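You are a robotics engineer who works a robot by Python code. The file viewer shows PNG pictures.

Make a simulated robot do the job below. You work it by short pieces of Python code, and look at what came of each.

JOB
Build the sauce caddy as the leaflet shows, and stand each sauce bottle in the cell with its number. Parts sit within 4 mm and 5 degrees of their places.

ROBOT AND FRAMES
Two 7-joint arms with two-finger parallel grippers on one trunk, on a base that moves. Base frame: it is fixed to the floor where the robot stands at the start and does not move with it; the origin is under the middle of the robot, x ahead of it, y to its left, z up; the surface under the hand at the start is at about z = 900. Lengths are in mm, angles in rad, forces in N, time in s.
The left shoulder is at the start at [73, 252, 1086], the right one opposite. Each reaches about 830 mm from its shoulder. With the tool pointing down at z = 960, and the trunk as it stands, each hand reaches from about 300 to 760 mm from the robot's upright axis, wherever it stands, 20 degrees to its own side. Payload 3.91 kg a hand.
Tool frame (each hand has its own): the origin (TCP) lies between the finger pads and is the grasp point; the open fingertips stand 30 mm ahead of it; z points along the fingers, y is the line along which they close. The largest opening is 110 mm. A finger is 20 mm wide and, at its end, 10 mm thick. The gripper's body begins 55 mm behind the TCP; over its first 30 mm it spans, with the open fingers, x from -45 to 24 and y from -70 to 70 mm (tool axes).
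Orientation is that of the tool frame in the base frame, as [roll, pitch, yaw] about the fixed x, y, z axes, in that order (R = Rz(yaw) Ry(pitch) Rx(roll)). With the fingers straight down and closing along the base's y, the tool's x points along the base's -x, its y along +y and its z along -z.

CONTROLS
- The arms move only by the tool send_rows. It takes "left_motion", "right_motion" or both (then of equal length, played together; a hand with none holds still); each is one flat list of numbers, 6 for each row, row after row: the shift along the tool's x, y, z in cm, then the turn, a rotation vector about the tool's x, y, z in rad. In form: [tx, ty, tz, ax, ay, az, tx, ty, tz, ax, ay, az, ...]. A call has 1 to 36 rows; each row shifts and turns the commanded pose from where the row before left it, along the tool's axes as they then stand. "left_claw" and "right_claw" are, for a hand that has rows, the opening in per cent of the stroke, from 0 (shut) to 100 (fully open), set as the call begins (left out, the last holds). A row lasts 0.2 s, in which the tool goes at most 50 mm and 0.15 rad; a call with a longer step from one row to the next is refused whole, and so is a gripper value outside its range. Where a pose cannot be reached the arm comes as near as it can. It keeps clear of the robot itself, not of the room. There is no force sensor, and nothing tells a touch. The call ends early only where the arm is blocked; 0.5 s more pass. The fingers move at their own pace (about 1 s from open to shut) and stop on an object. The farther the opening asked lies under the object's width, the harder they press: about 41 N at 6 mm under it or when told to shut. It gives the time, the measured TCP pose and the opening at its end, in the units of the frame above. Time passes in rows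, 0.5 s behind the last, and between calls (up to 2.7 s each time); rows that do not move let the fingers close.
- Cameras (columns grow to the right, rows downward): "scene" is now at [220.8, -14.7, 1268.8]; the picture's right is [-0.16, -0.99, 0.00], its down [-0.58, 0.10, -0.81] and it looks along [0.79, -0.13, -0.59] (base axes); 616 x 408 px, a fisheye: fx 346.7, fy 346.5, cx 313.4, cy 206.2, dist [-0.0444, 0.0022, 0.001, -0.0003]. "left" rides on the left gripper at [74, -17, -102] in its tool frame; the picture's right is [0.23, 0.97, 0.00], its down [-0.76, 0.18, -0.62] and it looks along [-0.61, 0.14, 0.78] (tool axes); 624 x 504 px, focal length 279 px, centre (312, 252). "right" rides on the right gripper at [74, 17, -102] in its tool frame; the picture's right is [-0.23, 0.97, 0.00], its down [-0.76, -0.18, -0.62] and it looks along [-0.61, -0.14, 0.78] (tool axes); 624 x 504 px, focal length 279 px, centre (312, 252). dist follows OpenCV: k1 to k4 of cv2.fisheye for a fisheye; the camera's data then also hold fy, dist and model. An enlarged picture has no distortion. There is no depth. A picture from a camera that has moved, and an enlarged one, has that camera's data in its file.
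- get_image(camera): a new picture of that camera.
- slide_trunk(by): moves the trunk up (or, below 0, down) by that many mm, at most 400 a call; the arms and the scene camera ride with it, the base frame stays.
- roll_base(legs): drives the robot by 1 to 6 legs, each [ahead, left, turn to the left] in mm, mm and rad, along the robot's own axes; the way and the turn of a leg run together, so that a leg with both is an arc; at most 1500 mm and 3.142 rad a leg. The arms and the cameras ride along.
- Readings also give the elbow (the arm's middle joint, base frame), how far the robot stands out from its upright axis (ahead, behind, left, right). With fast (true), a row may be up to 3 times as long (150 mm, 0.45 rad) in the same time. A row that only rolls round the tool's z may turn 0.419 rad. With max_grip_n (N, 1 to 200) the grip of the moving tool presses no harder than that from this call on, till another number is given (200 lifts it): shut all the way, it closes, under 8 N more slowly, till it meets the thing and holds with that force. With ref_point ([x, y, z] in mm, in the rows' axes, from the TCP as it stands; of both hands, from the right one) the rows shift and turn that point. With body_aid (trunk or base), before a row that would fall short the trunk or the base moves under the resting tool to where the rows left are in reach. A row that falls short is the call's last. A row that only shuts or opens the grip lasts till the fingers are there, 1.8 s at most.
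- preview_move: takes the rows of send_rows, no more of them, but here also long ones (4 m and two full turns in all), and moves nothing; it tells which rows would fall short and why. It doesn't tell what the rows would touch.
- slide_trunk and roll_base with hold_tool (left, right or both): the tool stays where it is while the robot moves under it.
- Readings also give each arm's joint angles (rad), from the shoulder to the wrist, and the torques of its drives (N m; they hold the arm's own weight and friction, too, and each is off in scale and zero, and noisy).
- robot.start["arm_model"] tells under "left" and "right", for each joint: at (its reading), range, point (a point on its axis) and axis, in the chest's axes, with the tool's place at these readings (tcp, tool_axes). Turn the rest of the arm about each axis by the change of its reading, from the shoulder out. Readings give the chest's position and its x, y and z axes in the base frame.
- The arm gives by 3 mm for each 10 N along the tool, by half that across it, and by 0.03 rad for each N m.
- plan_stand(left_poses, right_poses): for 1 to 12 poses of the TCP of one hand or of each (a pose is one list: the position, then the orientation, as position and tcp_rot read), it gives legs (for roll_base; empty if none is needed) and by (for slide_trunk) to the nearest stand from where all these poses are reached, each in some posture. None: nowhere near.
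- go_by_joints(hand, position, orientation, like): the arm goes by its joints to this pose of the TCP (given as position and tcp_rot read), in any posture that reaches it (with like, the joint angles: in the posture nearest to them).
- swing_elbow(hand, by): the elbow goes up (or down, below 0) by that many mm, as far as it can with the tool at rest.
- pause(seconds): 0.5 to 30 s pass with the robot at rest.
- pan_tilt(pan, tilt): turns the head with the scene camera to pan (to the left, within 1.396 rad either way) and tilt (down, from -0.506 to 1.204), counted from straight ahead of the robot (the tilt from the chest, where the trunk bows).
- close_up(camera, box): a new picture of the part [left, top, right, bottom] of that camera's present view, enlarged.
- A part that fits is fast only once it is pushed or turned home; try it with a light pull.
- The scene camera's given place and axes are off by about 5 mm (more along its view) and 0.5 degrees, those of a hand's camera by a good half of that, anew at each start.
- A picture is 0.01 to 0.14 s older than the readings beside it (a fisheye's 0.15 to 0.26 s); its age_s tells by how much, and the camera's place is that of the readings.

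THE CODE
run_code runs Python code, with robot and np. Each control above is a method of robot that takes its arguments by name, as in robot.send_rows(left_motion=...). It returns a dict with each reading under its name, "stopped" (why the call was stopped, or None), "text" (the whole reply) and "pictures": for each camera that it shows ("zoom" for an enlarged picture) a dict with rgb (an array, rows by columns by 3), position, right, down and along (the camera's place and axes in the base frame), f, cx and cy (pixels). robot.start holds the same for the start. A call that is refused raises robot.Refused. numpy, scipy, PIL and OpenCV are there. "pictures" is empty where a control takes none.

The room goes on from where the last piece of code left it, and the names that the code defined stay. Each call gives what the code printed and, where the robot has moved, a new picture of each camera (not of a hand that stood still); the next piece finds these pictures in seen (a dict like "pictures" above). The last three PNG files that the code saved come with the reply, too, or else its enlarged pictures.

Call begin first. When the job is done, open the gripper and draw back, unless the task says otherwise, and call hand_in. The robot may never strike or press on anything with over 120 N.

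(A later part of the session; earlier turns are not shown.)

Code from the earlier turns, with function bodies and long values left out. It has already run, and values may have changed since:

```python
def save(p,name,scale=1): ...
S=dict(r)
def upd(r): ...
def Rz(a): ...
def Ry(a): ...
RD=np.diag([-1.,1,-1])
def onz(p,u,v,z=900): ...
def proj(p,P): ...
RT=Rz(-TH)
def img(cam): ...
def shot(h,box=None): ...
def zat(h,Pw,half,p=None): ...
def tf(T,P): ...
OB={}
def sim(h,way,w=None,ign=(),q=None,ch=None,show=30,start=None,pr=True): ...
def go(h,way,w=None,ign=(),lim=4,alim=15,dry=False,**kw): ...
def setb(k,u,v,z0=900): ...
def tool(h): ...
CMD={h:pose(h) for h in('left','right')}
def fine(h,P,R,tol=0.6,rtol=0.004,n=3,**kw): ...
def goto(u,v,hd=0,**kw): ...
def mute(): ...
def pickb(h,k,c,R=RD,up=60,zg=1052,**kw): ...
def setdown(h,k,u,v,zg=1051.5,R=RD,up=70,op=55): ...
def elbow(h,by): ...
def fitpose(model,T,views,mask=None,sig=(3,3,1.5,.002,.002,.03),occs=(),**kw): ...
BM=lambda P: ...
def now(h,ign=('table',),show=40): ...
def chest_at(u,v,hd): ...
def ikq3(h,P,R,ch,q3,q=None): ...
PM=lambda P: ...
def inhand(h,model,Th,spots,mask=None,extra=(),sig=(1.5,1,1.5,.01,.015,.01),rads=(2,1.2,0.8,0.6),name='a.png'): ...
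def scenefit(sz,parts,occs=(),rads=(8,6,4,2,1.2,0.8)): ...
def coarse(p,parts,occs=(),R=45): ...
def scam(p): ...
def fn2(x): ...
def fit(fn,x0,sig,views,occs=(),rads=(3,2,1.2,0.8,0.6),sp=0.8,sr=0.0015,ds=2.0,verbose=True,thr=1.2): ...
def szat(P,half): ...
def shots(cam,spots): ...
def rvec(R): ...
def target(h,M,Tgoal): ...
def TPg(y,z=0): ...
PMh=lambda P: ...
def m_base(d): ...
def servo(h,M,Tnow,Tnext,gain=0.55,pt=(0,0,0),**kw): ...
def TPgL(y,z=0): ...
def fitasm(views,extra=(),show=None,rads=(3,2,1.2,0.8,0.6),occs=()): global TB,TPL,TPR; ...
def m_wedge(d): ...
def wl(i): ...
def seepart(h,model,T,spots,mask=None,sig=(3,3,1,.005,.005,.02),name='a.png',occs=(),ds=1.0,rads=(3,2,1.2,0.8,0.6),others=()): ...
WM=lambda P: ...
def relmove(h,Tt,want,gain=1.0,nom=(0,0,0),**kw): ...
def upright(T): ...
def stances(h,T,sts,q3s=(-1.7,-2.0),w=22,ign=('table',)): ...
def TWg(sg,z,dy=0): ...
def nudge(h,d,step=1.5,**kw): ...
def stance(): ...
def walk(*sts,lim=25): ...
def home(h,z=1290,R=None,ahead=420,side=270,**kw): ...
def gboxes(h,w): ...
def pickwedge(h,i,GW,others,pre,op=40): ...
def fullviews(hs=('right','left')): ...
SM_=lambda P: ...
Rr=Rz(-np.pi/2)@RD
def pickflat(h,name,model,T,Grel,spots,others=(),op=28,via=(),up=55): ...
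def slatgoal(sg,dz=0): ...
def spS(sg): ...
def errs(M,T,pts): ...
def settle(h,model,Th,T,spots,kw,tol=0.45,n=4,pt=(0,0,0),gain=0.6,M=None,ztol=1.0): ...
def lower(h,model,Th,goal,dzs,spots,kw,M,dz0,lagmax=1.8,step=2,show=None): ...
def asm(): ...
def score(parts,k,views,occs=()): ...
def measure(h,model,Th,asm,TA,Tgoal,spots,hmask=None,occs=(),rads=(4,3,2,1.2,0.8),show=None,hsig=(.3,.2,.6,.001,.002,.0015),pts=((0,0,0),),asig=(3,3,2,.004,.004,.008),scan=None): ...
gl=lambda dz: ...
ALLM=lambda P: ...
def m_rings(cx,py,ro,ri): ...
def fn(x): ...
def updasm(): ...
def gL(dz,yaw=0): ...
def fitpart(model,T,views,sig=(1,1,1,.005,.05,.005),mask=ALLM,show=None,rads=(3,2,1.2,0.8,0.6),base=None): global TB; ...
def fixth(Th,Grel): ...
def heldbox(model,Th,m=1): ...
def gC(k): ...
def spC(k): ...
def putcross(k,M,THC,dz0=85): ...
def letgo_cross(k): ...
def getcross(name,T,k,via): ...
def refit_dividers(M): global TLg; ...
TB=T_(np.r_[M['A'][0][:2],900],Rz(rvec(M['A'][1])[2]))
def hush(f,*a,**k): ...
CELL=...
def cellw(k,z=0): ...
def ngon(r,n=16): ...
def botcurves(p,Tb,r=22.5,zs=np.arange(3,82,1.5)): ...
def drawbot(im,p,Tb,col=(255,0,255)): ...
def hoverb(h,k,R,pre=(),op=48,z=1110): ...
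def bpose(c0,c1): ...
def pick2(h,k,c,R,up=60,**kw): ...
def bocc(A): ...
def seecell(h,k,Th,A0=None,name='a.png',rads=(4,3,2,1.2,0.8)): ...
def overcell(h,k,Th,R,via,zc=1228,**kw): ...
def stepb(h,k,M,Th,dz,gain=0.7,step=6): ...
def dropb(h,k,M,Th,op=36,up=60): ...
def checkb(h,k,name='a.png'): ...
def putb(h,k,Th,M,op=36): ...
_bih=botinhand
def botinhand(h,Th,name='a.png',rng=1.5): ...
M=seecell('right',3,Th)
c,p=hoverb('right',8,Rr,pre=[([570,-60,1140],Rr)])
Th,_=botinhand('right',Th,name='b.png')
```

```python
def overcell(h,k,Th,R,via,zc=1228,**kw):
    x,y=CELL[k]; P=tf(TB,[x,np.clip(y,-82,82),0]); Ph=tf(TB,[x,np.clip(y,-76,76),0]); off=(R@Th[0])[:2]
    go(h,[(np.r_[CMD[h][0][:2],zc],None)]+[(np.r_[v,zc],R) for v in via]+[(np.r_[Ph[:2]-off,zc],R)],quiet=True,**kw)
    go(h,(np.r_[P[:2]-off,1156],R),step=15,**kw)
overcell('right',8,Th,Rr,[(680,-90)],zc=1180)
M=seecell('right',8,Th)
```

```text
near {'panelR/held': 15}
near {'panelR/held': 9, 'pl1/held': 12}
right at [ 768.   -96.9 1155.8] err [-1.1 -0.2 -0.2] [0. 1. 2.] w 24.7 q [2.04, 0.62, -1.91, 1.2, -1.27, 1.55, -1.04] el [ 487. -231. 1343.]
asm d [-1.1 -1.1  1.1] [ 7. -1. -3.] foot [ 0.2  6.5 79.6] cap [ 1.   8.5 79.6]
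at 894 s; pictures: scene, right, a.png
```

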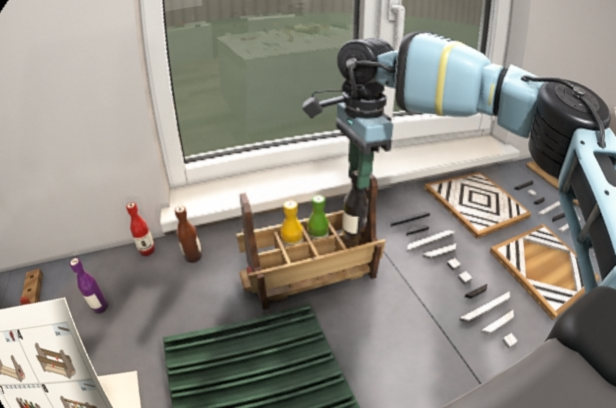

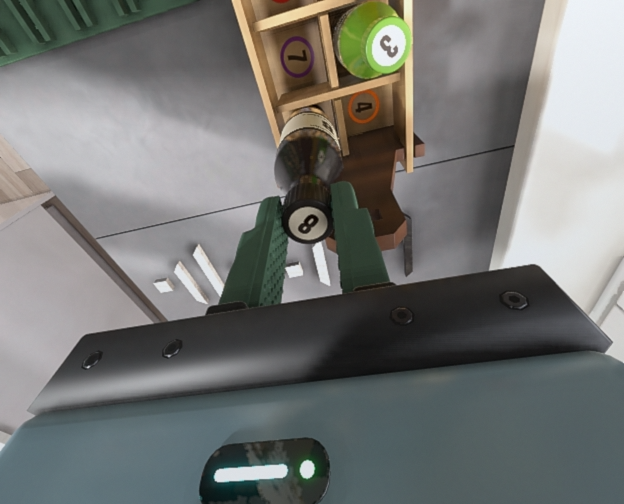

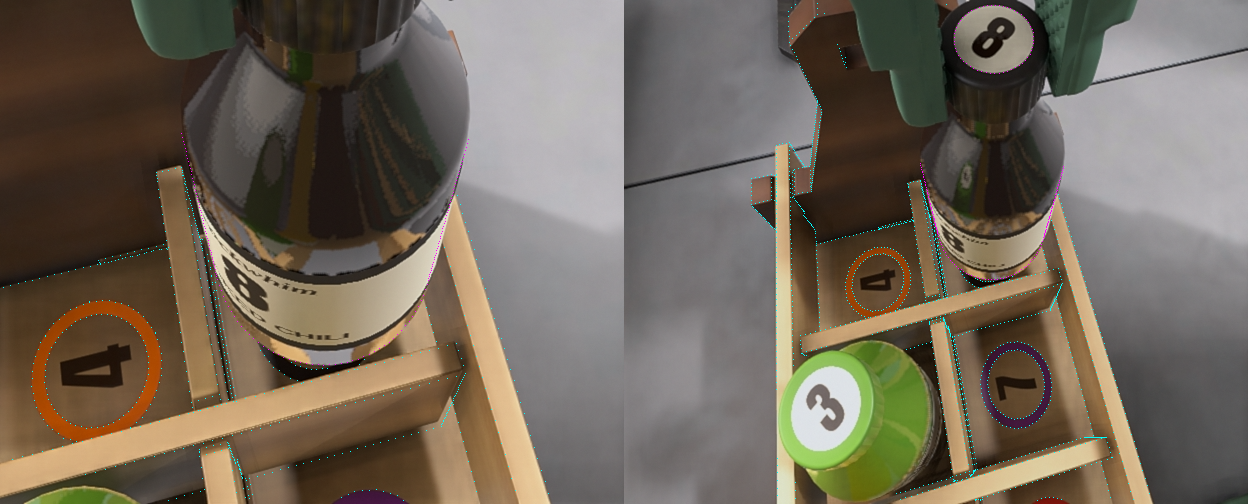

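```python
P=cellw(8); sim('right',[(np.r_[P[:2],1075],Rr)],w=40,ign=('base','pl1','pl2','pl5'))
putb('right',8,Th,M)
```

```text
sim right err 0.0 q [1.92, 0.64, -1.94, 1.24, -1.32, 1.4, -1.02] el [ 494. -235. 1309.] {'panelR/held': 3, 'panelR/body': 10, 'panelR/finger': 13, 'wR/held': 17, 'table/held': 24, 'b3/held': 25}
asm d [-0.6 -0.9  1.1] [ 8. -1. -3.] foot [ 1.1  2.2 74. ] cap [ 1.5  3.  74. ]
asm d [-1.3 -1.7 -0.1] [ 7. -0. -3.] foot [-0.1  1.6 73.4] cap [ 0.3  2.4 73.4]
asm d [-0.5 -0.8  0.6] [ 9. -1. -3.] foot [ 0.3 -0.8 72.7] cap [ 0.7 -0.  72.7]
asm d [-1.3 -0.6  1.1] [ 8.  0. -2.] foot [-0.4 -0.3 48. ] cap [-0.1  0.4 48. ]
cap shift [0.   0.25] bottom shift [ 0.  -0.5] cap [ 0.5  0.5 11.4] bottom [ -0.5  -0.5 151.4]
asm d [-0.3 -1.8  1.2] [ 8. -1. -4.] foot [ 0.  -1.7  8. ] cap [-0.6 -0.3  8. ]
down [ 767.  -104.2 1074.2] [ 768.  -104.3 1074.7]
right width 39.6
bottle 8 cap off [0.8 0.6] 9.0 12.2
at 905 s; pictures: scene, right, b.png, m.png, a.png
```

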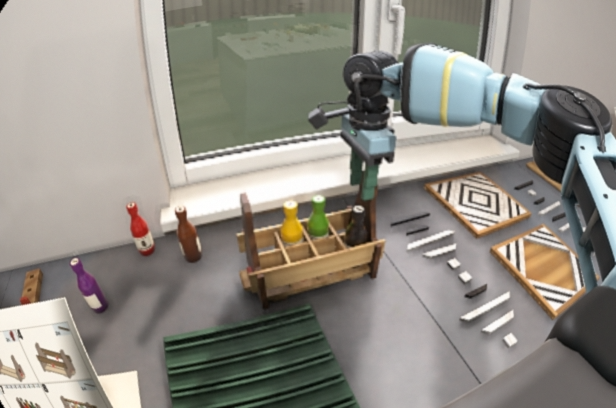

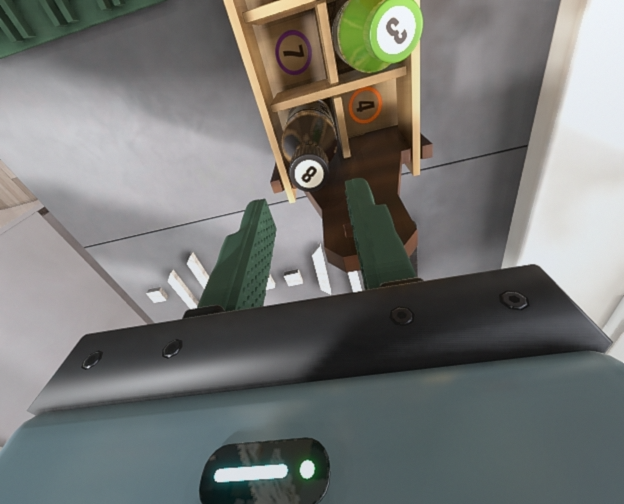

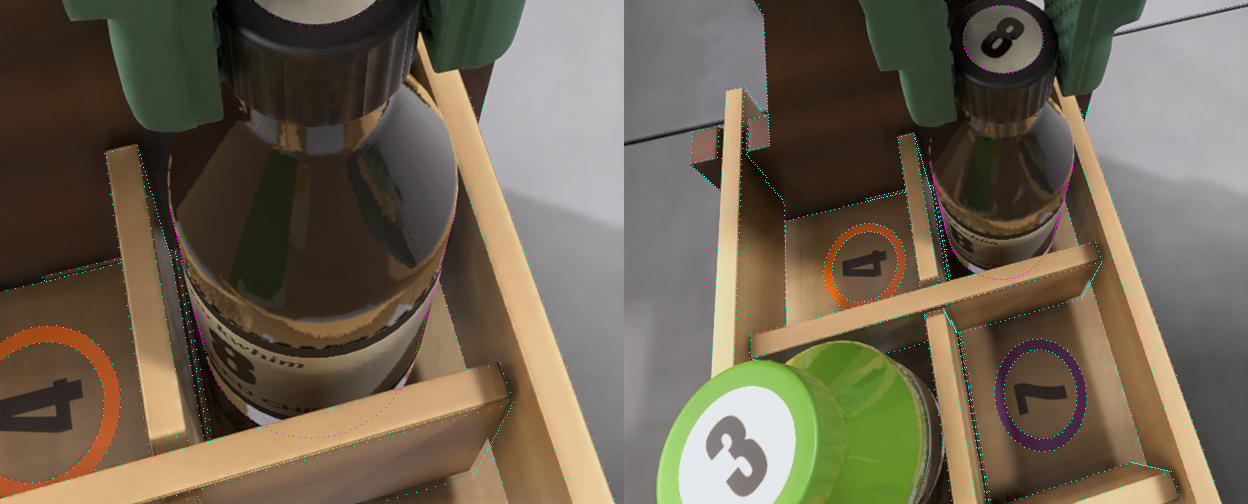

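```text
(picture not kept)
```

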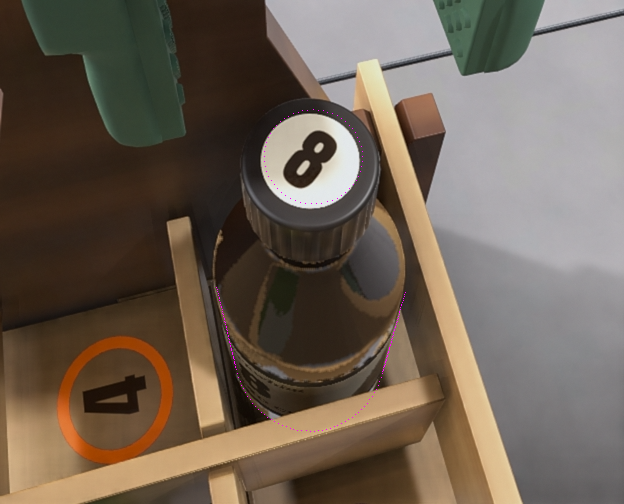

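```python
go('right',[([768,-95,1200],Rr),([620,-80,1250],Rr)],quiet=True)
Rt=RD@Ry(-0.4); print(Rt[:,2])
sts=[(228,380,0.45),(228,430,0.6),(228,500,0.6),(228,500,0.8)]
for nm,P,R in (('b5',[922,232,1052],Rr),('b5 up',[922,232,1230],Rr),('b6',[971,351,1050],Rt),('b7',[820,470,1052],Rr),('b1',[690,562,1052],Rr),('b1up',[690,562,1230],Rr),('b4',[701,689,1052],Rr),('b4up',[701,689,1230],Rr),('c5',cellw(5,176),Rr),('c6',cellw(6,176),Rt),('c7',cellw(7,176),Rr),('c1',cellw(1,176),Rr),('c4',cellw(4,176),Rr),('c4up',cellw(4,330),Rr)):
    print(nm); stances('right',(np.array(P,float),R),sts,q3s=(-1.9,))
```

```text
[ 0.39  0.   -0.92]
b5
(228, 380, 0.45) [('wall', 59, [1.8, 0.8, -1.9, 1.0, -1.4, 1.4, -0.9])]
(228, 430, 0.6) [('wall', 59, [1.9, 1.2, -1.9, 1.3, -1.5, 1.4, -0.9])]
(228, 500, 0.6) [('wall', 59, [1.9, 1.3, -1.9, 1.3, -1.5, 1.5, -1.0])]
(228, 500, 0.8) [('wall', 59, [2.0, 1.7, -1.9, 1.4, -1.6, 1.6, -1.0])]
b5 up
(228, 380, 0.45) [('wall', 59, [2.1, 0.7, -1.9, 0.9, -1.3, 1.7, -1.0])]
(228, 430, 0.6) [('wall', 59, [2.2, 1.1, -1.9, 1.1, -1.4, 1.8, -0.9])]
(228, 500, 0.6) [('wall', 59, [2.3, 1.2, -1.9, 1.1, -1.5, 1.9, -1.1])]
(228, 500, 0.8) [None]
b6
(228, 380, 0.45) [('wall', 63, [1.8, 0.6, -1.9, 1.0, -1.7, 1.1, -2.2])]
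(228, 430, 0.6) [('wall', 63, [1.8, 1.0, -1.9, 1.3, -1.8, 1.2, -2.1])]
(228, 500, 0.6) [('wall', 63, [1.9, 1.2, -1.9, 1.4, -1.8, 1.1, -2.2])]
(228, 500, 0.8) [('wall', 63, [1.9, 1.5, -1.9, 1.6, -1.9, 1.2, -2.2])]
b7
(228, 380, 0.45) [('leaflet', 113, [1.8, 0.4, -1.9, 1.2, -1.3, 1.4, -0.4])]
(228, 430, 0.6) [('leaflet', 129, [1.9, 0.8, -1.9, 1.5, -1.4, 1.4, -0.3])]
(228, 500, 0.6) [('leaflet', 112, [1.9, 1.0, -1.9, 1.7, -1.5, 1.4, -0.3])]
(228, 500, 0.8) [('leaflet', 89, [2.0, 1.3, -1.9, 1.9, -1.5, 1.5, -0.3])]
b1
(228, 380, 0.45) [('leaflet', 47, [1.9, 0.2, -1.9, 1.4, -1.3, 1.3, -0.0])]
(228, 430, 0.6) [('leaflet', 47, [1.9, 0.6, -1.9, 1.7, -1.4, 1.3, 0.1])]
(228, 500, 0.6) [('leaflet', 47, [1.9, 0.8, -1.9, 1.9, -1.5, 1.4, 0.1])]
(228, 500, 0.8) [('leaflet', 47, [1.9, 1.1, -1.9, 2.1, -1.5, 1.4, 0.3])]
b1up
(228, 380, 0.45) [('leaflet', 182, [2.2, 0.2, -1.9, 1.2, -1.0, 1.5, -0.1])]
(228, 430, 0.6) [('leaflet', 160, [2.3, 0.5, -1.9, 1.6, -1.1, 1.5, 0.0])]
(228, 500, 0.6) [('leaflet', 135, [2.3, 0.7, -1.9, 1.8, -1.1, 1.6, 0.0])]
(228, 500, 0.8) [('leaflet', 99, [2.4, 1.0, -1.9, 2.0, -1.1, 1.7, 0.2])]
b4
(228, 380, 0.45) [('leaflet', 15, [1.7, -0.4, -1.9, 0.4, -1.2, 1.5, -0.4])]
(228, 430, 0.6) [('leaflet', 50, [1.9, 0.2, -1.9, 1.2, -1.3, 1.4, -0.0])]
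(228, 500, 0.6) [('leaflet', 53, [1.9, 0.4, -1.9, 1.5, -1.4, 1.3, 0.1])]
(228, 500, 0.8) [('leaflet', 42, [1.9, 0.7, -1.9, 1.7, -1.4, 1.4, 0.2])]
b4up
(228, 380, 0.45) [None]
(228, 430, 0.6) [('leaflet', 121, [2.2, 0.1, -1.9, 1.0, -1.0, 1.6, -0.1])]
(228, 500, 0.6) [('leaflet', 117, [2.2, 0.4, -1.9, 1.4, -1.1, 1.5, -0.1])]
(228, 500, 0.8) [('leaflet', 92, [2.3, 0.6, -1.9, 1.6, -1.1, 1.6, 0.1])]
c5
(228, 380, 0.45) [('panelL', 88, [2.0, 1.5, -1.9, 1.9, -1.6, 1.6, -0.8])]
(228, 430, 0.6) [('panelL', 88, [2.2, 1.9, -1.9, 1.9, -1.7, 1.8, -1.0])]
(228, 500, 0.6) [('panelL', 87, [2.3, 2.0, -1.9, 1.8, -1.8, 1.9, -1.2])]
(228, 500, 0.8) [('panelL', 82, [2.3, 2.3, -1.7, 1.8, -1.9, 2.0, -1.3])]
c6
(228, 380, 0.45) [('panelL', 117, [2.1, 1.8, -1.9, 2.1, -1.9, 1.3, -2.4])]
(228, 430, 0.6) [('panelL', 117, [2.4, 2.2, -1.9, 2.0, -2.0, 1.6, -2.8])]
(228, 500, 0.6) [('panelL', 117, [2.5, 2.3, -1.8, 1.9, -2.0, 1.7, -3.0])]
(228, 500, 0.8) [('panelL', 117, [1.3, 2.5, -1.6, 1.9, -1.4, 0.8, -3.0])]
c7
(228, 380, 0.45) [('panelR', 106, [2.1, 1.7, -1.9, 1.7, -1.6, 1.6, -1.1])]
(228, 430, 0.6) [('panelR', 103, [2.4, 2.0, -1.9, 1.6, -1.8, 1.9, -1.4])]
(228, 500, 0.6) [('panelR', 105, [2.6, 2.1, -1.9, 1.4, -2.1, 2.0, -1.6])]
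(228, 500, 0.8) [('panelR', 108, [2.0, 2.3, -1.5, 1.5, -1.8, 1.8, -1.6])]
c1
(228, 380, 0.45) [('panelL', 88, [2.0, 1.4, -1.9, 1.6, -1.5, 1.5, -0.9])]
(228, 430, 0.6) [('panelL', 87, [2.1, 1.7, -1.9, 1.7, -1.6, 1.7, -1.0])]
(228, 500, 0.6) [('panelL', 83, [2.2, 1.8, -1.9, 1.5, -1.7, 1.7, -1.2])]
(228, 500, 0.8) [('panelL', 62, [2.4, 2.2, -1.8, 1.6, -2.0, 2.0, -1.4])]
c4
(228, 380, 0.45) [('panelR', 86, [2.0, 1.5, -1.9, 1.3, -1.6, 1.6, -1.4])]
(228, 430, 0.6) [('panelR', 80, [2.3, 1.8, -1.9, 1.2, -1.8, 1.7, -1.6])]
(228, 500, 0.6) [('panelR', 86, [2.3, 1.8, -1.9, 0.9, -1.8, 1.7, -1.9])]
(228, 500, 0.8) [('panelR', 86, [2.0, 2.0, -1.5, 0.9, -1.9, 1.7, -1.9])]
c4up
(228, 380, 0.45) [('window', 162, [2.4, 1.4, -1.9, 1.1, -1.6, 2.0, -1.4])]
(228, 430, 0.6) [None]
(228, 500, 0.6) [None]
(228, 500, 0.8) [('leaflet', 133, [-0.2, 2.1, -1.9, 0.7, 0.6, 1.5, -2.6])]
at 907 s; pictures: scene, right
```

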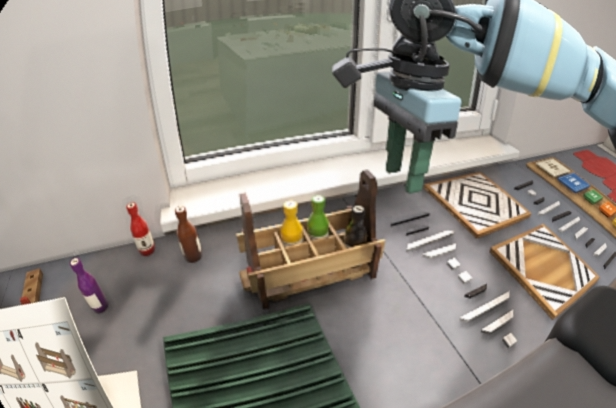

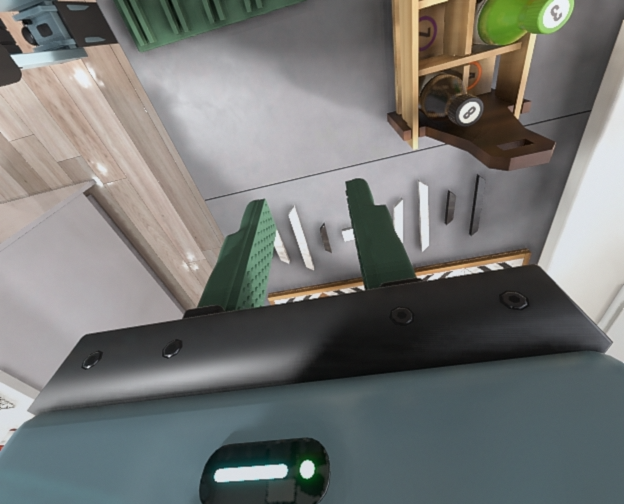

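```python
print([n for n in dir(robot) if not n.startswith('_')]); print({k:S[k] for k in S if 'head' in k or 'pan' in k or 'tilt' in k or 'stand' in k})
print(RT@np.array(S['left_elbow']),tool('left')[0])
r=upd(robot.pan_tilt(pan=1.3,tilt=0.45)); save(img('scene'),'a.png')
```

```text
['Refused', 'start']
{'robot x, y, heading': [274.3, 65.8, -0.504], 'stands out': [465.0, 280.0, 632.0, 567.0], 'head pan, tilt': [-0.353, 0.621]}
[ 303.08  756.76 1339.4 ] [ 530.39  576.31 1319.05]
at 909 s; pictures: scene, a.png
```

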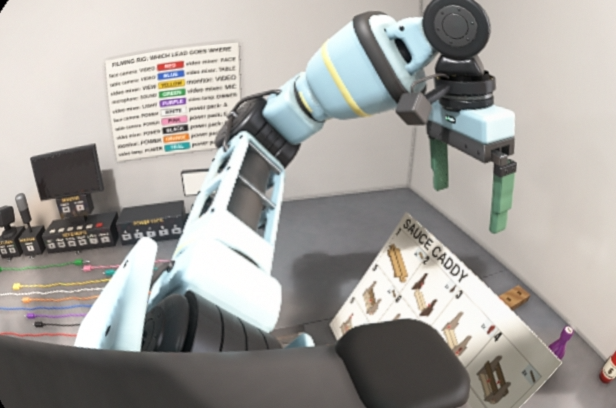

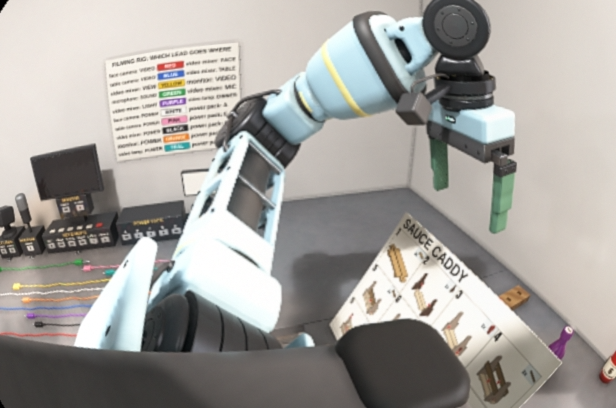

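```python
p=img('scene')
for nm,uv in (('corner',(408,188)),('rig foot',(70,255)),('cable',(40,330)),('box',(150,240))): print(nm,np.round(onz(p,*uv)))
upd(robot.pan_tilt(pan=-0.6,tilt=0.7))
go('right',([600,-80,1295],Rr),quiet=True)
go('left',([480,500,1320],RD@Ry(-0.2)),quiet=True)
walk((222,480,0.6))
```

```text
corner [1014. 1483.  900.]
rig foot [-353. 1273.  900.]
cable [-331.  893.  900.]
box [ -38. 1316.  900.]
stance [232.55 482.75   0.6 ]
at 919 s; pictures: scene, right, left
```

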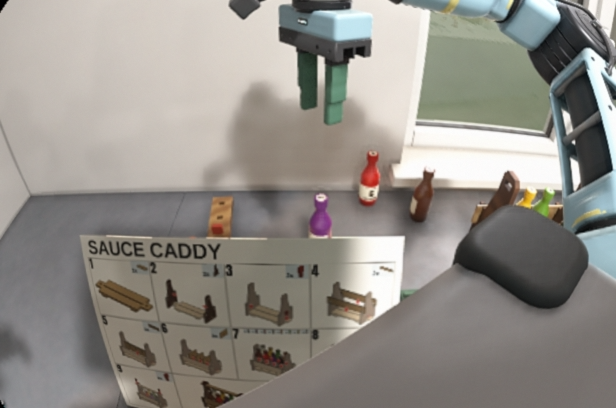

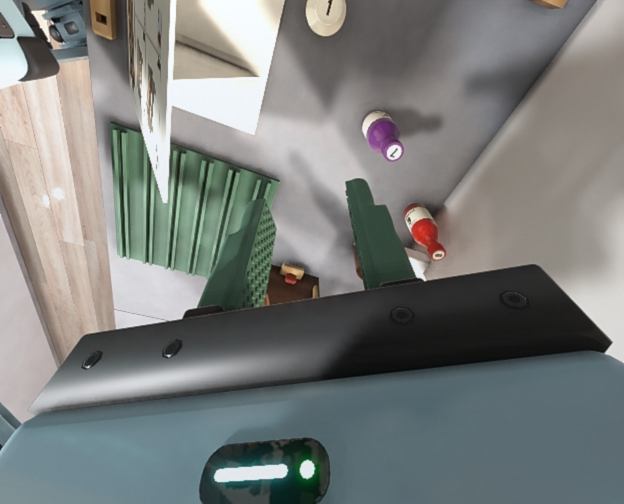

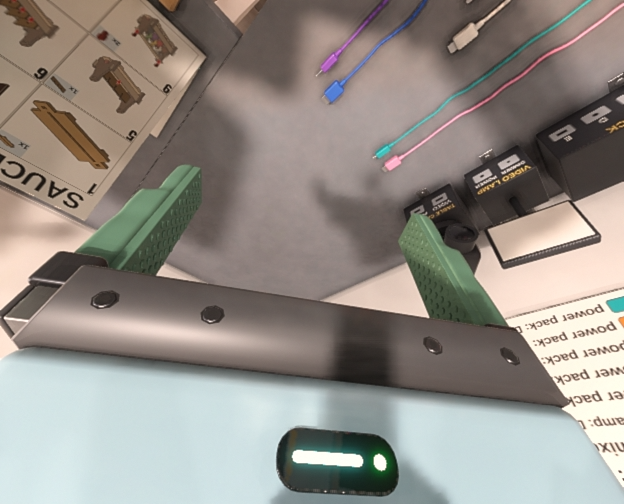

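```python
R180=Rz(-np.pi+0.001)@RD
sim('right',[([720,560,1280],Rr),([715,620,1260],Rz(-2.3)@RD),([705,689,1230],R180),([701,689,1052],R180)],w=53,ign=('b4',))
go('right',[([720,560,1280],Rr),([715,620,1260],Rz(-2.3)@RD),([705,660,1230],R180)],claw=48)
p=shot('right'); im=p['rgb'].copy()
for nm in ('leaflet','b1','b4'):
    uv=np.round(np.nan_to_num(proj(p,OB[nm][::3]),nan=-1)).astype(int); ok=(uv[:,0]>=0)&(uv[:,0]<624)&(uv[:,1]>=0)&(uv[:,1]<504); im[uv[ok,1],uv[ok,0]]=(255,0,255)
q=zat('right',[695,625,1020],100)
save(np.hstack([im,q['rgb']]),'a.png')
```

```text
sim right err 0.0 q [2.1, 0.23, -2.25, 1.41, -1.04, 1.11, 1.52] el [ 660.  409. 1366.] {}
right at [ 705.5  659.2 1229.7] err [ 0.5 -0.8 -0.3] [-3. -1. -1.] w 52.8 q [2.37, 0.32, -2.13, 1.38, -0.89, 1.43, 1.42] el [ 638.  361. 1443.]
at 924 s; pictures: scene, right, a.png
```

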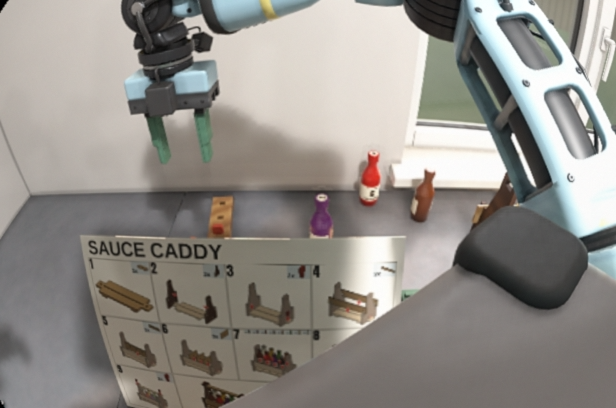

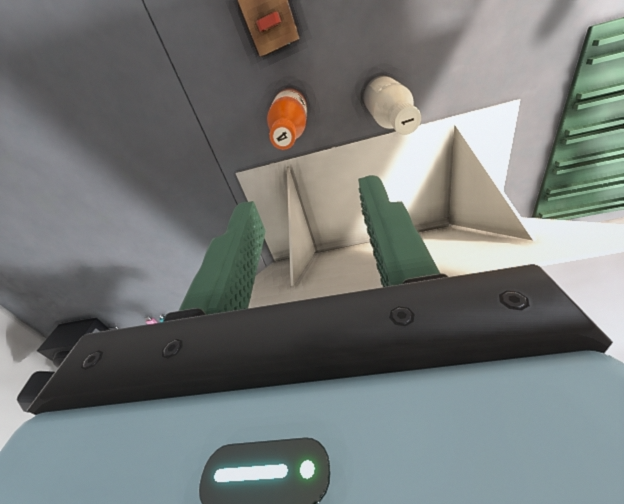

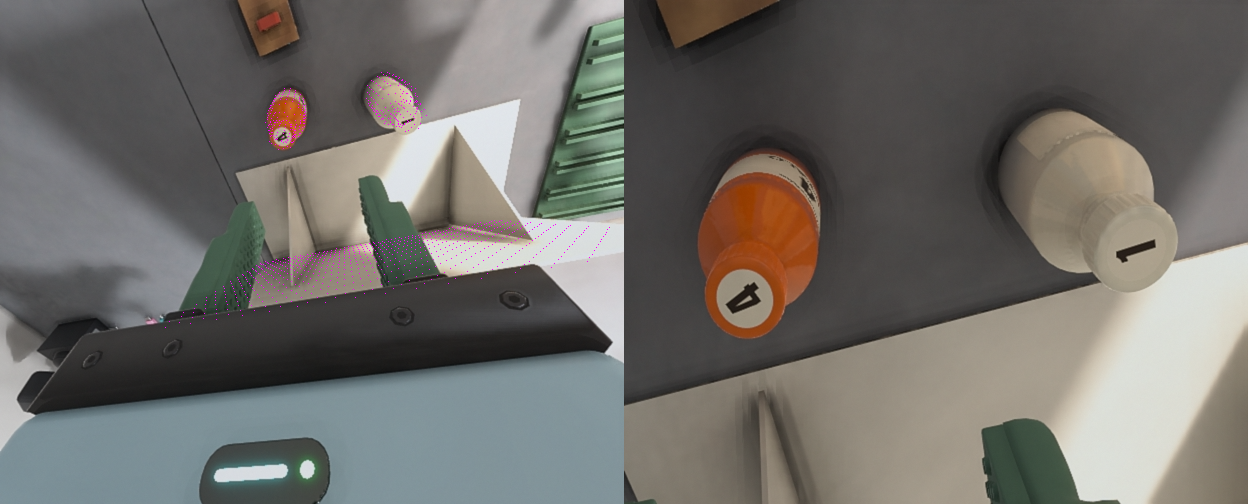

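```python
c1=onz(q,511,249,1040); print('b1',c1); setb(1,c1[0],c1[1])
c,p=hoverb('right',4,R180)
Th=pick2('right',4,c,R180); Th,_=botinhand('right',Th)
```

```text
b1 [ 687.24  565.99 1040.  ]
cap 4 [ 700.6  687.6 1040. ] 9.0 12.2
fine err [0.42 0.4  1.04] [-3.  -0.8  1.1]
near {'b4/finger': 13}
right at [ 701.5  689.  1050.5] err [ 0.9  1.4 -1.5] [ 5. -1. -0.] w 52.8 q [2.07, 0.26, -2.2, 1.42, -1.1, 1.13, 1.54] el [ 663.  402. 1357.]
right width 24.8
cap shift [0.5 0.5] bottom shift [-0.5 -0.5] cap [-0.5  0.5 10.6] bottom [ -1.2   0.  150.6]
at 931 s; pictures: scene, right, a.png
```

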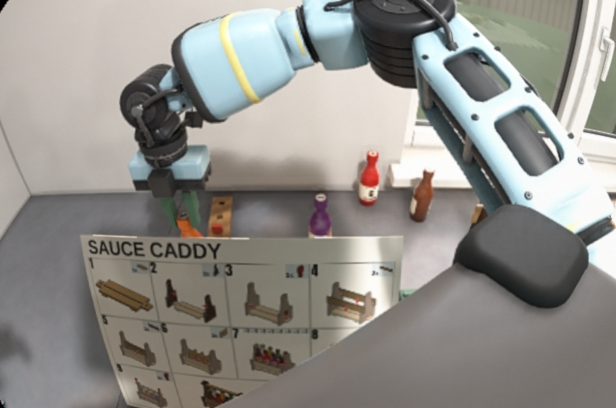

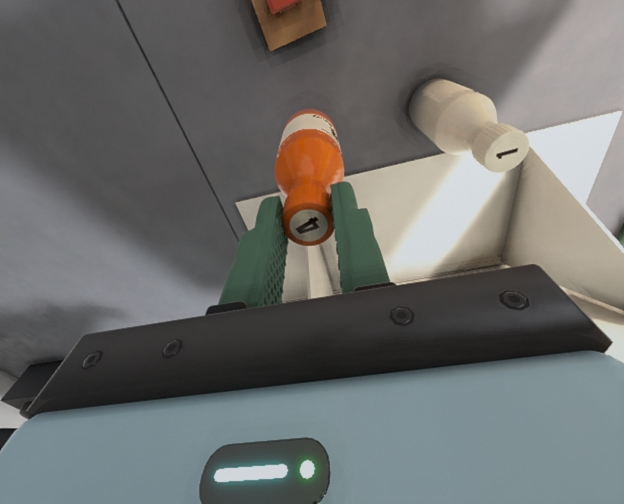

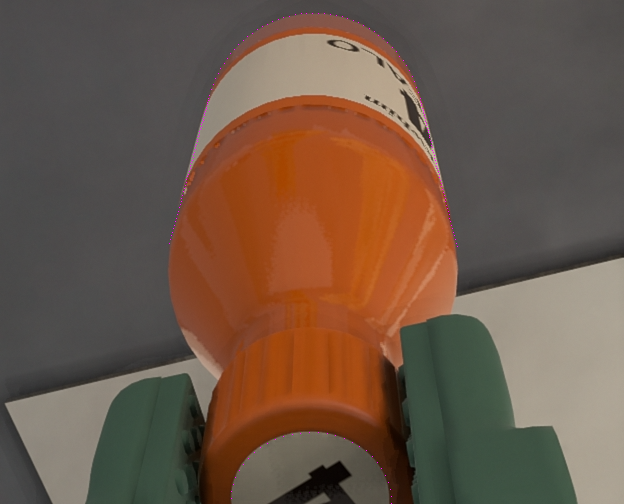

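```python
go('right',[([705,688,1228],R180),([740,600,1228],Rz(-2.5)@RD),([735,420,1228],Rr)],quiet=True)
walk((224,365,0.45))
print(tool('right')[0])
overcell('right',4,Th,Rr,[(690,150),(690,-40),(720,-80)])
M=seecell('right',4,Th)
```

```text
stance [214.11 363.14   0.44]
[ 707.34  227.8  1228.51]
Traceback (most recent call last):
  File "code151", line 4, in <module>
    overcell('right',4,Th,Rr,[(690,150),(690,-40),(720,-80)])
    ~~~~~~~~^^^^^^^^^^^^^^^^^^^^^^^^^^^^^^^^^^^^^^^^^^^^^^^^^
  File "code144", line 3, in overcell
    go(h,[(np.r_[CMD[h][0][:2],zc],None)]+[(np.r_[v,zc],R) for v in via]+[(np.r_[Ph[:2]-off,zc],R)],quiet=True,**kw)
    ~~^^^^^^^^^^^^^^^^^^^^^^^^^^^^^^^^^^^^^^^^^^^^^^^^^^^^^^^^^^^^^^^^^^^^^^^^^^^^^^^^^^^^^^^^^^^^^^^^^^^^^^^^^^^^^^
  File "code33", line 7, in go
    if bad: raise RuntimeError('clearance %s'%bad)
            ^^^^^^^^^^^^^^^^^^^^^^^^^^^^^^^^^^^^^^
RuntimeError: clearance {('b8', 'held'): 4}
at 938 s; pictures: scene, right, left
```

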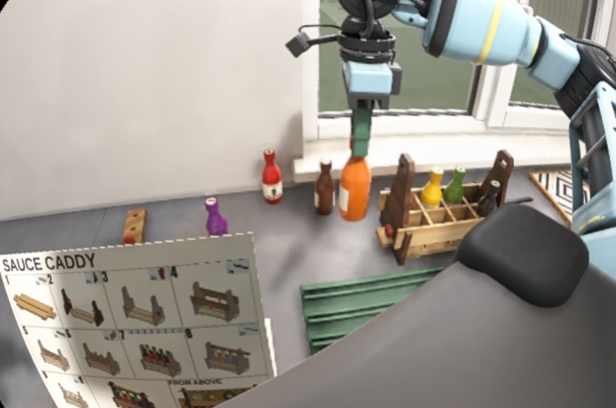

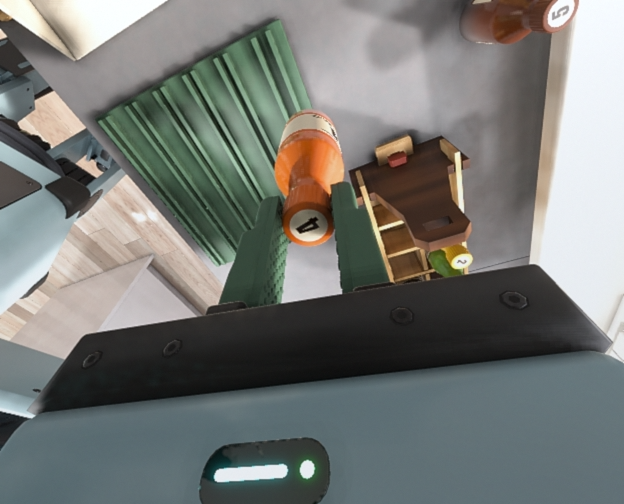

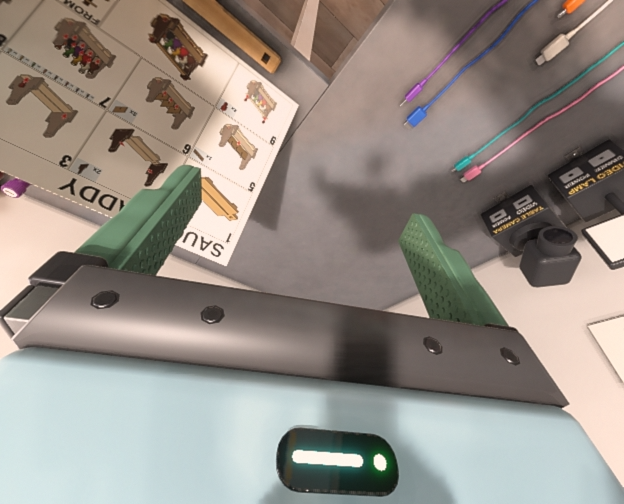

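```python
P=cellw(4)
sim('right',[([690,150,1228],Rr),([690,-40,1228],Rr),([720,-80,1228],Rr),([P[0],P[1]+11,1228],Rr)])
stances('right',(np.array([P[0],P[1]+11,1228]),Rr),[(214,363,0.44),(228,330,0.42),(228,300,0.35),(228,330,0.3)],q3s=(-1.9,-2.1))
stances('right',(np.array([820,470,1228]),Rr),[(214,363,0.44),(228,330,0.42),(228,300,0.35),(228,330,0.3)],q3s=(-1.9,-2.1))
print(S['right_joint angles'])
```

```text
sim right err 0.191 q [2.74, 1.31, -2.43, 1.14, -1.43, 1.82, -1.39] el [ 529. -116. 1339.] {'b8/held': 4, 'panelR/held': 15, 'b3/held': 17}
(214, 363, 0.44) [('window', 161, [2.4, 1.4, -1.9, 1.1, -1.6, 1.9, -1.4]), ('window', 161, [2.5, 1.3, -2.1, 1.1, -1.5, 1.9, -1.4])]
(228, 330, 0.42) [('window', 161, [2.4, 1.4, -1.9, 1.3, -1.5, 1.9, -1.2]), ('window', 161, [2.5, 1.3, -2.1, 1.3, -1.5, 1.9, -1.2])]
(228, 300, 0.35) [('window', 161, [2.3, 1.2, -1.9, 1.3, -1.4, 1.8, -1.2]), ('window', 161, [2.4, 1.2, -2.1, 1.3, -1.4, 1.8, -1.2])]
(228, 330, 0.3) [('window', 161, [2.2, 1.1, -1.9, 1.1, -1.4, 1.8, -1.3]), ('window', 161, [2.4, 1.1, -2.1, 1.1, -1.4, 1.8, -1.3])]
(214, 363, 0.44) [('wall', 140, [2.1, 0.2, -1.9, 0.8, -1.1, 1.7, -0.6]), ('wall', 140, [2.1, 0.2, -2.1, 0.8, -1.0, 1.6, -0.6])]
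(228, 330, 0.42) [('wall', 140, [2.0, 0.1, -1.9, 0.6, -1.1, 1.7, -0.6]), ('wall', 140, [2.1, 0.0, -2.1, 0.6, -0.9, 1.6, -0.7])]
(228, 300, 0.35) [None, None]
(228, 330, 0.3) [None, None]
[2.389, 1.077, -1.948, 1.897, -1.19, 1.703, -0.188]
at 938 s; pictures: none, as the robot has not moved
```

```python
go('right',([680,228,1228],Rr),quiet=True)
walk((226,290,0.27))
print(tool('right')[0])
sim('right',[([690,-40,1228],Rr),([720,-80,1228],Rr),([P[0],P[1]+11,1228],Rr)])
overcell('right',4,Th,Rr,[(690,-40),(720,-80)],zc=1232)
M=seecell('right',4,Th)
```

```text
stance [227.58 295.02   0.28]
[ 662.64   78.83 1227.12]
sim right err 0.0 q [2.26, 1.05, -1.97, 1.16, -1.36, 1.77, -1.22] el [ 535. -166. 1352.] {'b8/held': 14, 'panelR/held': 15, 'b3/held': 17}
near {'panelR/held': 9, 'pl0/held': 12, 'b3/held': 6, 'b8/held': 12}
right at [ 827.9  -95.3 1155.6] err [ 1.3  0.1 -0.4] [0. 1. 3.] w 24.8 q [2.14, 1.12, -1.96, 1.25, -1.39, 1.64, -1.2] el [ 531. -178. 1321.]
asm d [ 0.3 -1.6 -0.4] [ 6.  3. -3.] foot [ 0.8  7.4 81.8] cap [ 1.   8.9 81.8]
at 947 s; pictures: scene, right, left, a.png
```

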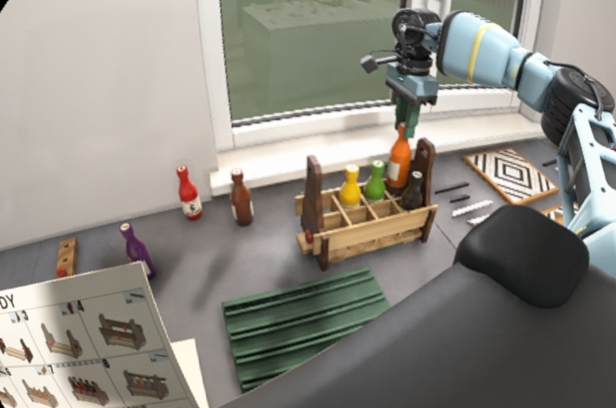

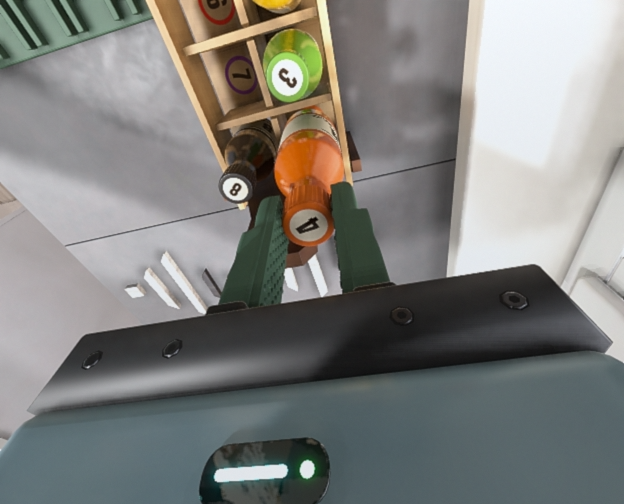

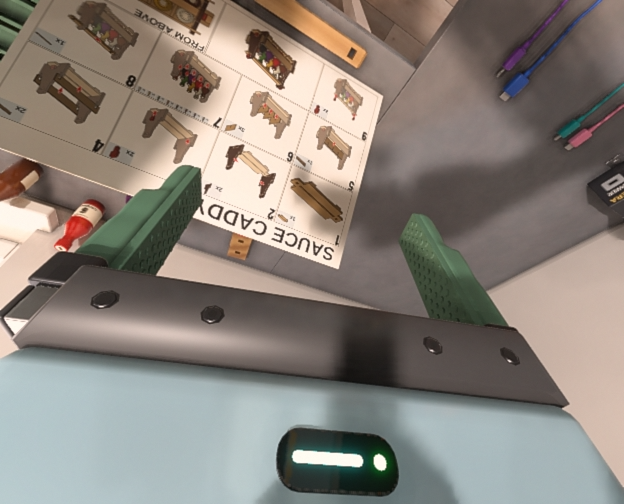

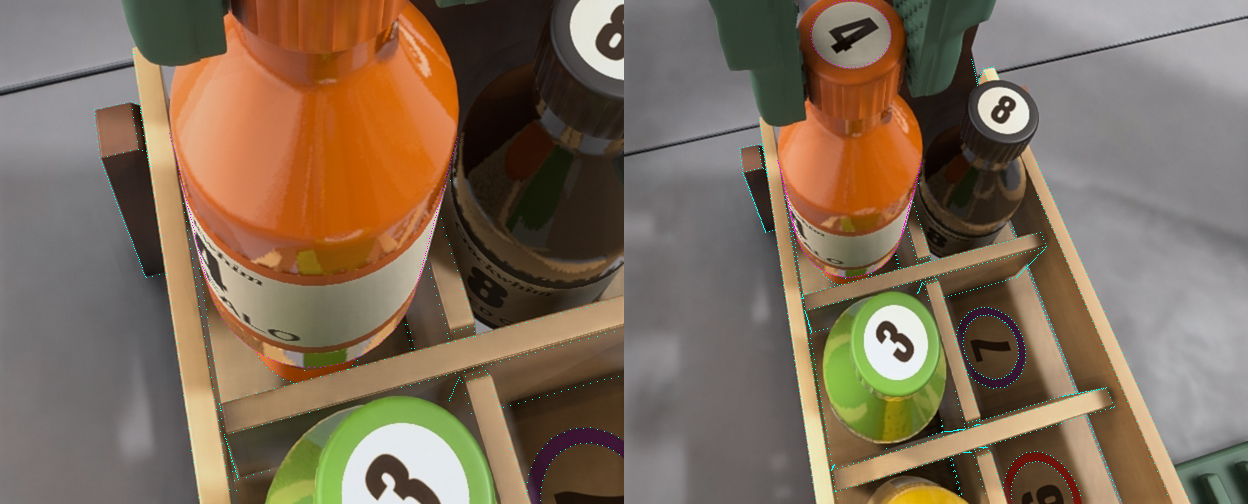

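```python
putb('right',4,Th,M)
```

```text
asm d [-0.3 -1.5  0.9] [ 7.  3. -4.] foot [-0.1  1.  74.1] cap [ 0.1  2.7 74.1]
asm d [ 0.  -1.3  0.6] [ 9.  2. -3.] foot [-0.2  1.  47.7] cap [-0.3  1.8 47.7]
cap shift [0.25 0.  ] bottom shift [0. 0.] cap [-0.3  0.5 10.6] bottom [ -0.9   0.  150.6]
asm d [-0.3 -1.1 -0.4] [ 9.  3. -4.] foot [0.3 0.2 6.8] cap [0.2 0.9 6.8]
down [ 825.9 -102.9 1073.5] [ 825.2 -102.2 1075.2]
right width 39.8
bottle 4 cap off [0.8 2. ] 9.0 12.2
at 957 s; pictures: scene, right, b.png, m.png, a.png
```

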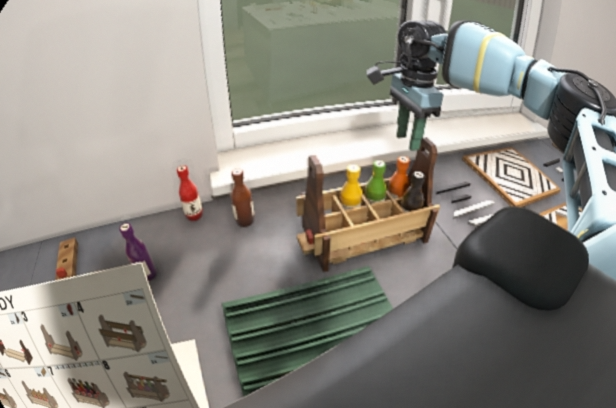

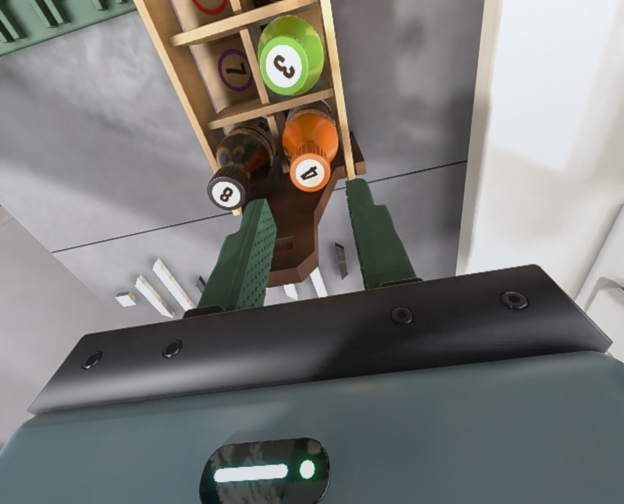

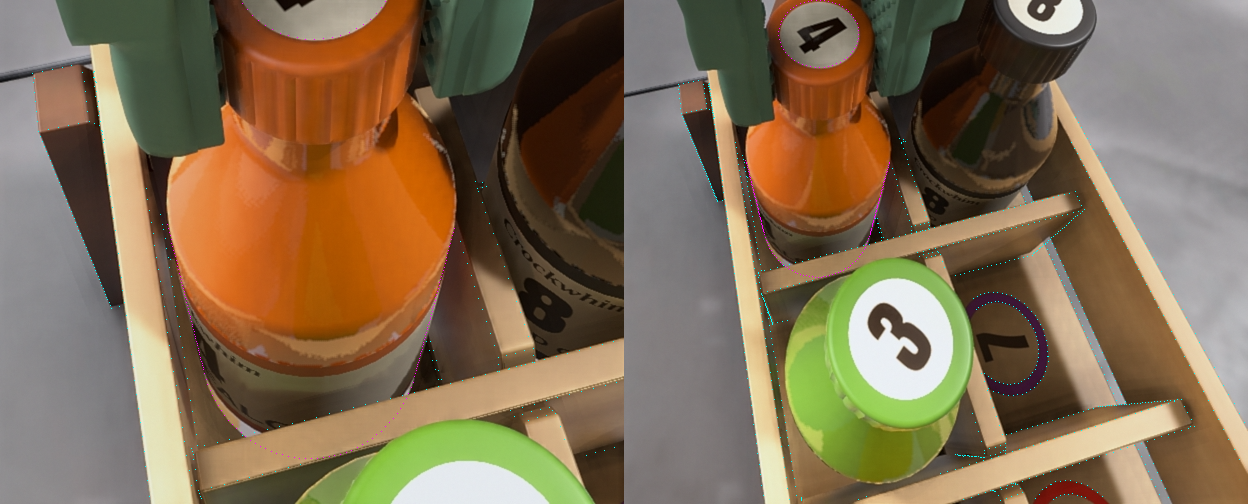

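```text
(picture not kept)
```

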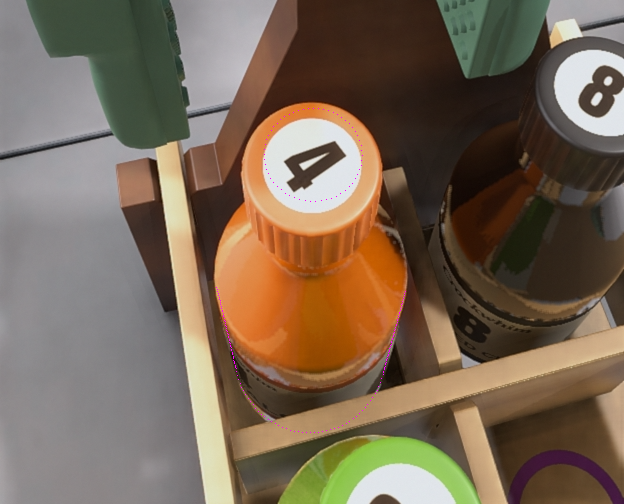

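```python
go('right',[([826,-95,1200],Rr),([680,40,1230],Rr)],quiet=True)
walk((226,380,0.45))
c,p=hoverb('right',7,Rr,pre=[([780,380,1200],Rr),([820,470,1150],Rr)])
Th=pick2('right',7,c,Rr); Th,_=botinhand('right',Th)
```

```text
stance [227.89 375.6    0.45]
cap 7 [ 820.25  469.18 1040.  ] 9.0 11.9
near {'b7/finger': 15}
fine err [-0.11  0.1   0.29] [ 0.2 -3.3 -0.9]
near {'b7/finger': 13}
right at [ 820.3  469.4 1053.4] err [0.1 0.2 1.4] [-0.  2.  0.] w 52.7 q [1.87, 0.37, -1.96, 1.11, -1.28, 1.36, -0.44] el [ 665.  208. 1302.]
right width 24.8
cap shift [0.   0.25] bottom shift [-0.5 -0.5] cap [-0.3  0.2 13.3] bottom [ -0.8  -0.2 153.3]
at 972 s; pictures: scene, right, left, a.png
```

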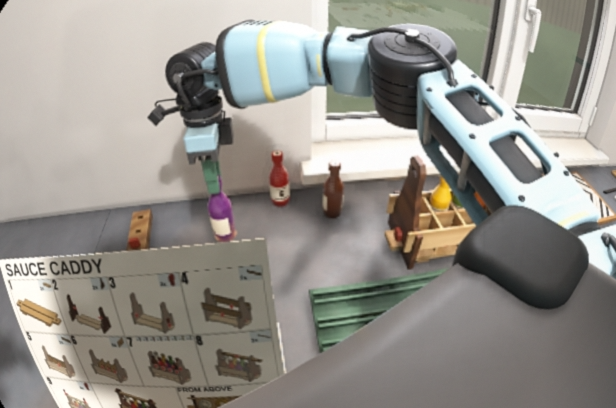

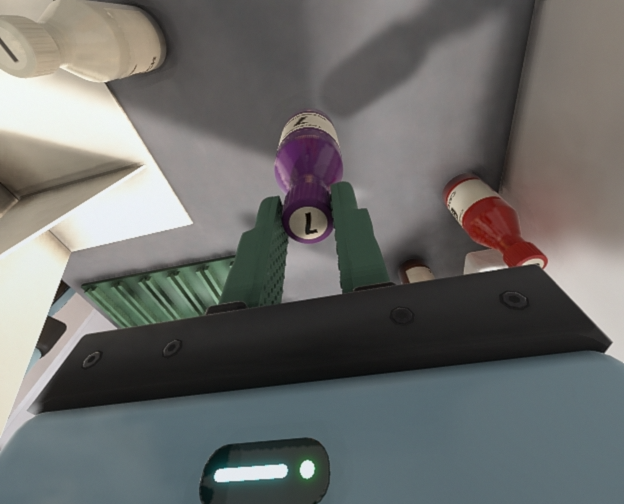

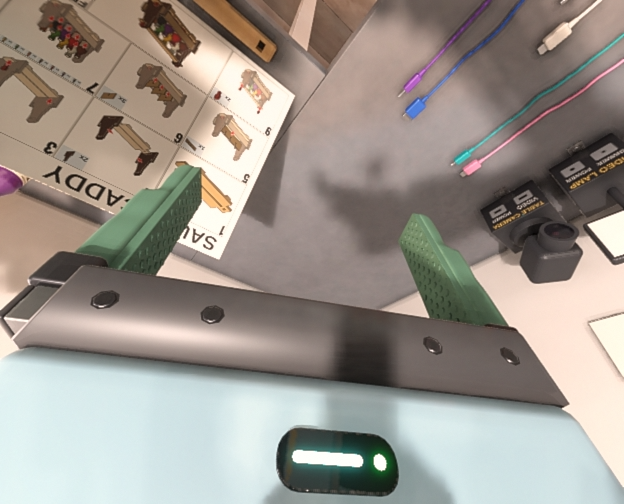

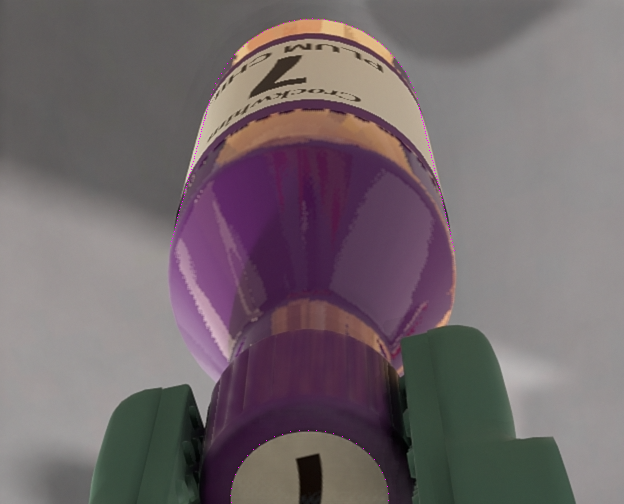

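```python
sim('right',[([800,420,1180],Rr),([680,220,1180],Rr),([680,30,1180],Rr),([720,-30,1180],Rr),([768,-44,1180],Rr)])
overcell('right',7,Th,Rr,[(680,220),(680,30),(720,-30)],zc=1180)
M=seecell('right',7,Th)
```

```text
sim right err 0.0 q [2.23, 1.63, -1.72, 1.63, -1.58, 1.94, -1.12] el [ 497. -142. 1258.] {'b8/held': 19, 'b3/held': 19}
near {'pl1/held': 12, 'b3/held': 12, 'b8/held': 13}
right at [ 770.   -41.5 1155.5] err [ 1.4  1.8 -0.5] [-0. -1.  0.] w 24.8 q [2.25, 1.65, -1.81, 1.65, -1.59, 1.87, -1.12] el [ 491. -144. 1255.]
asm d [0.2 0.  1.4] [ 9. -4. -3.] foot [ 1.8  2.6 77. ] cap [ 2.7  4.4 77. ]
at 978 s; pictures: scene, right, a.png
```

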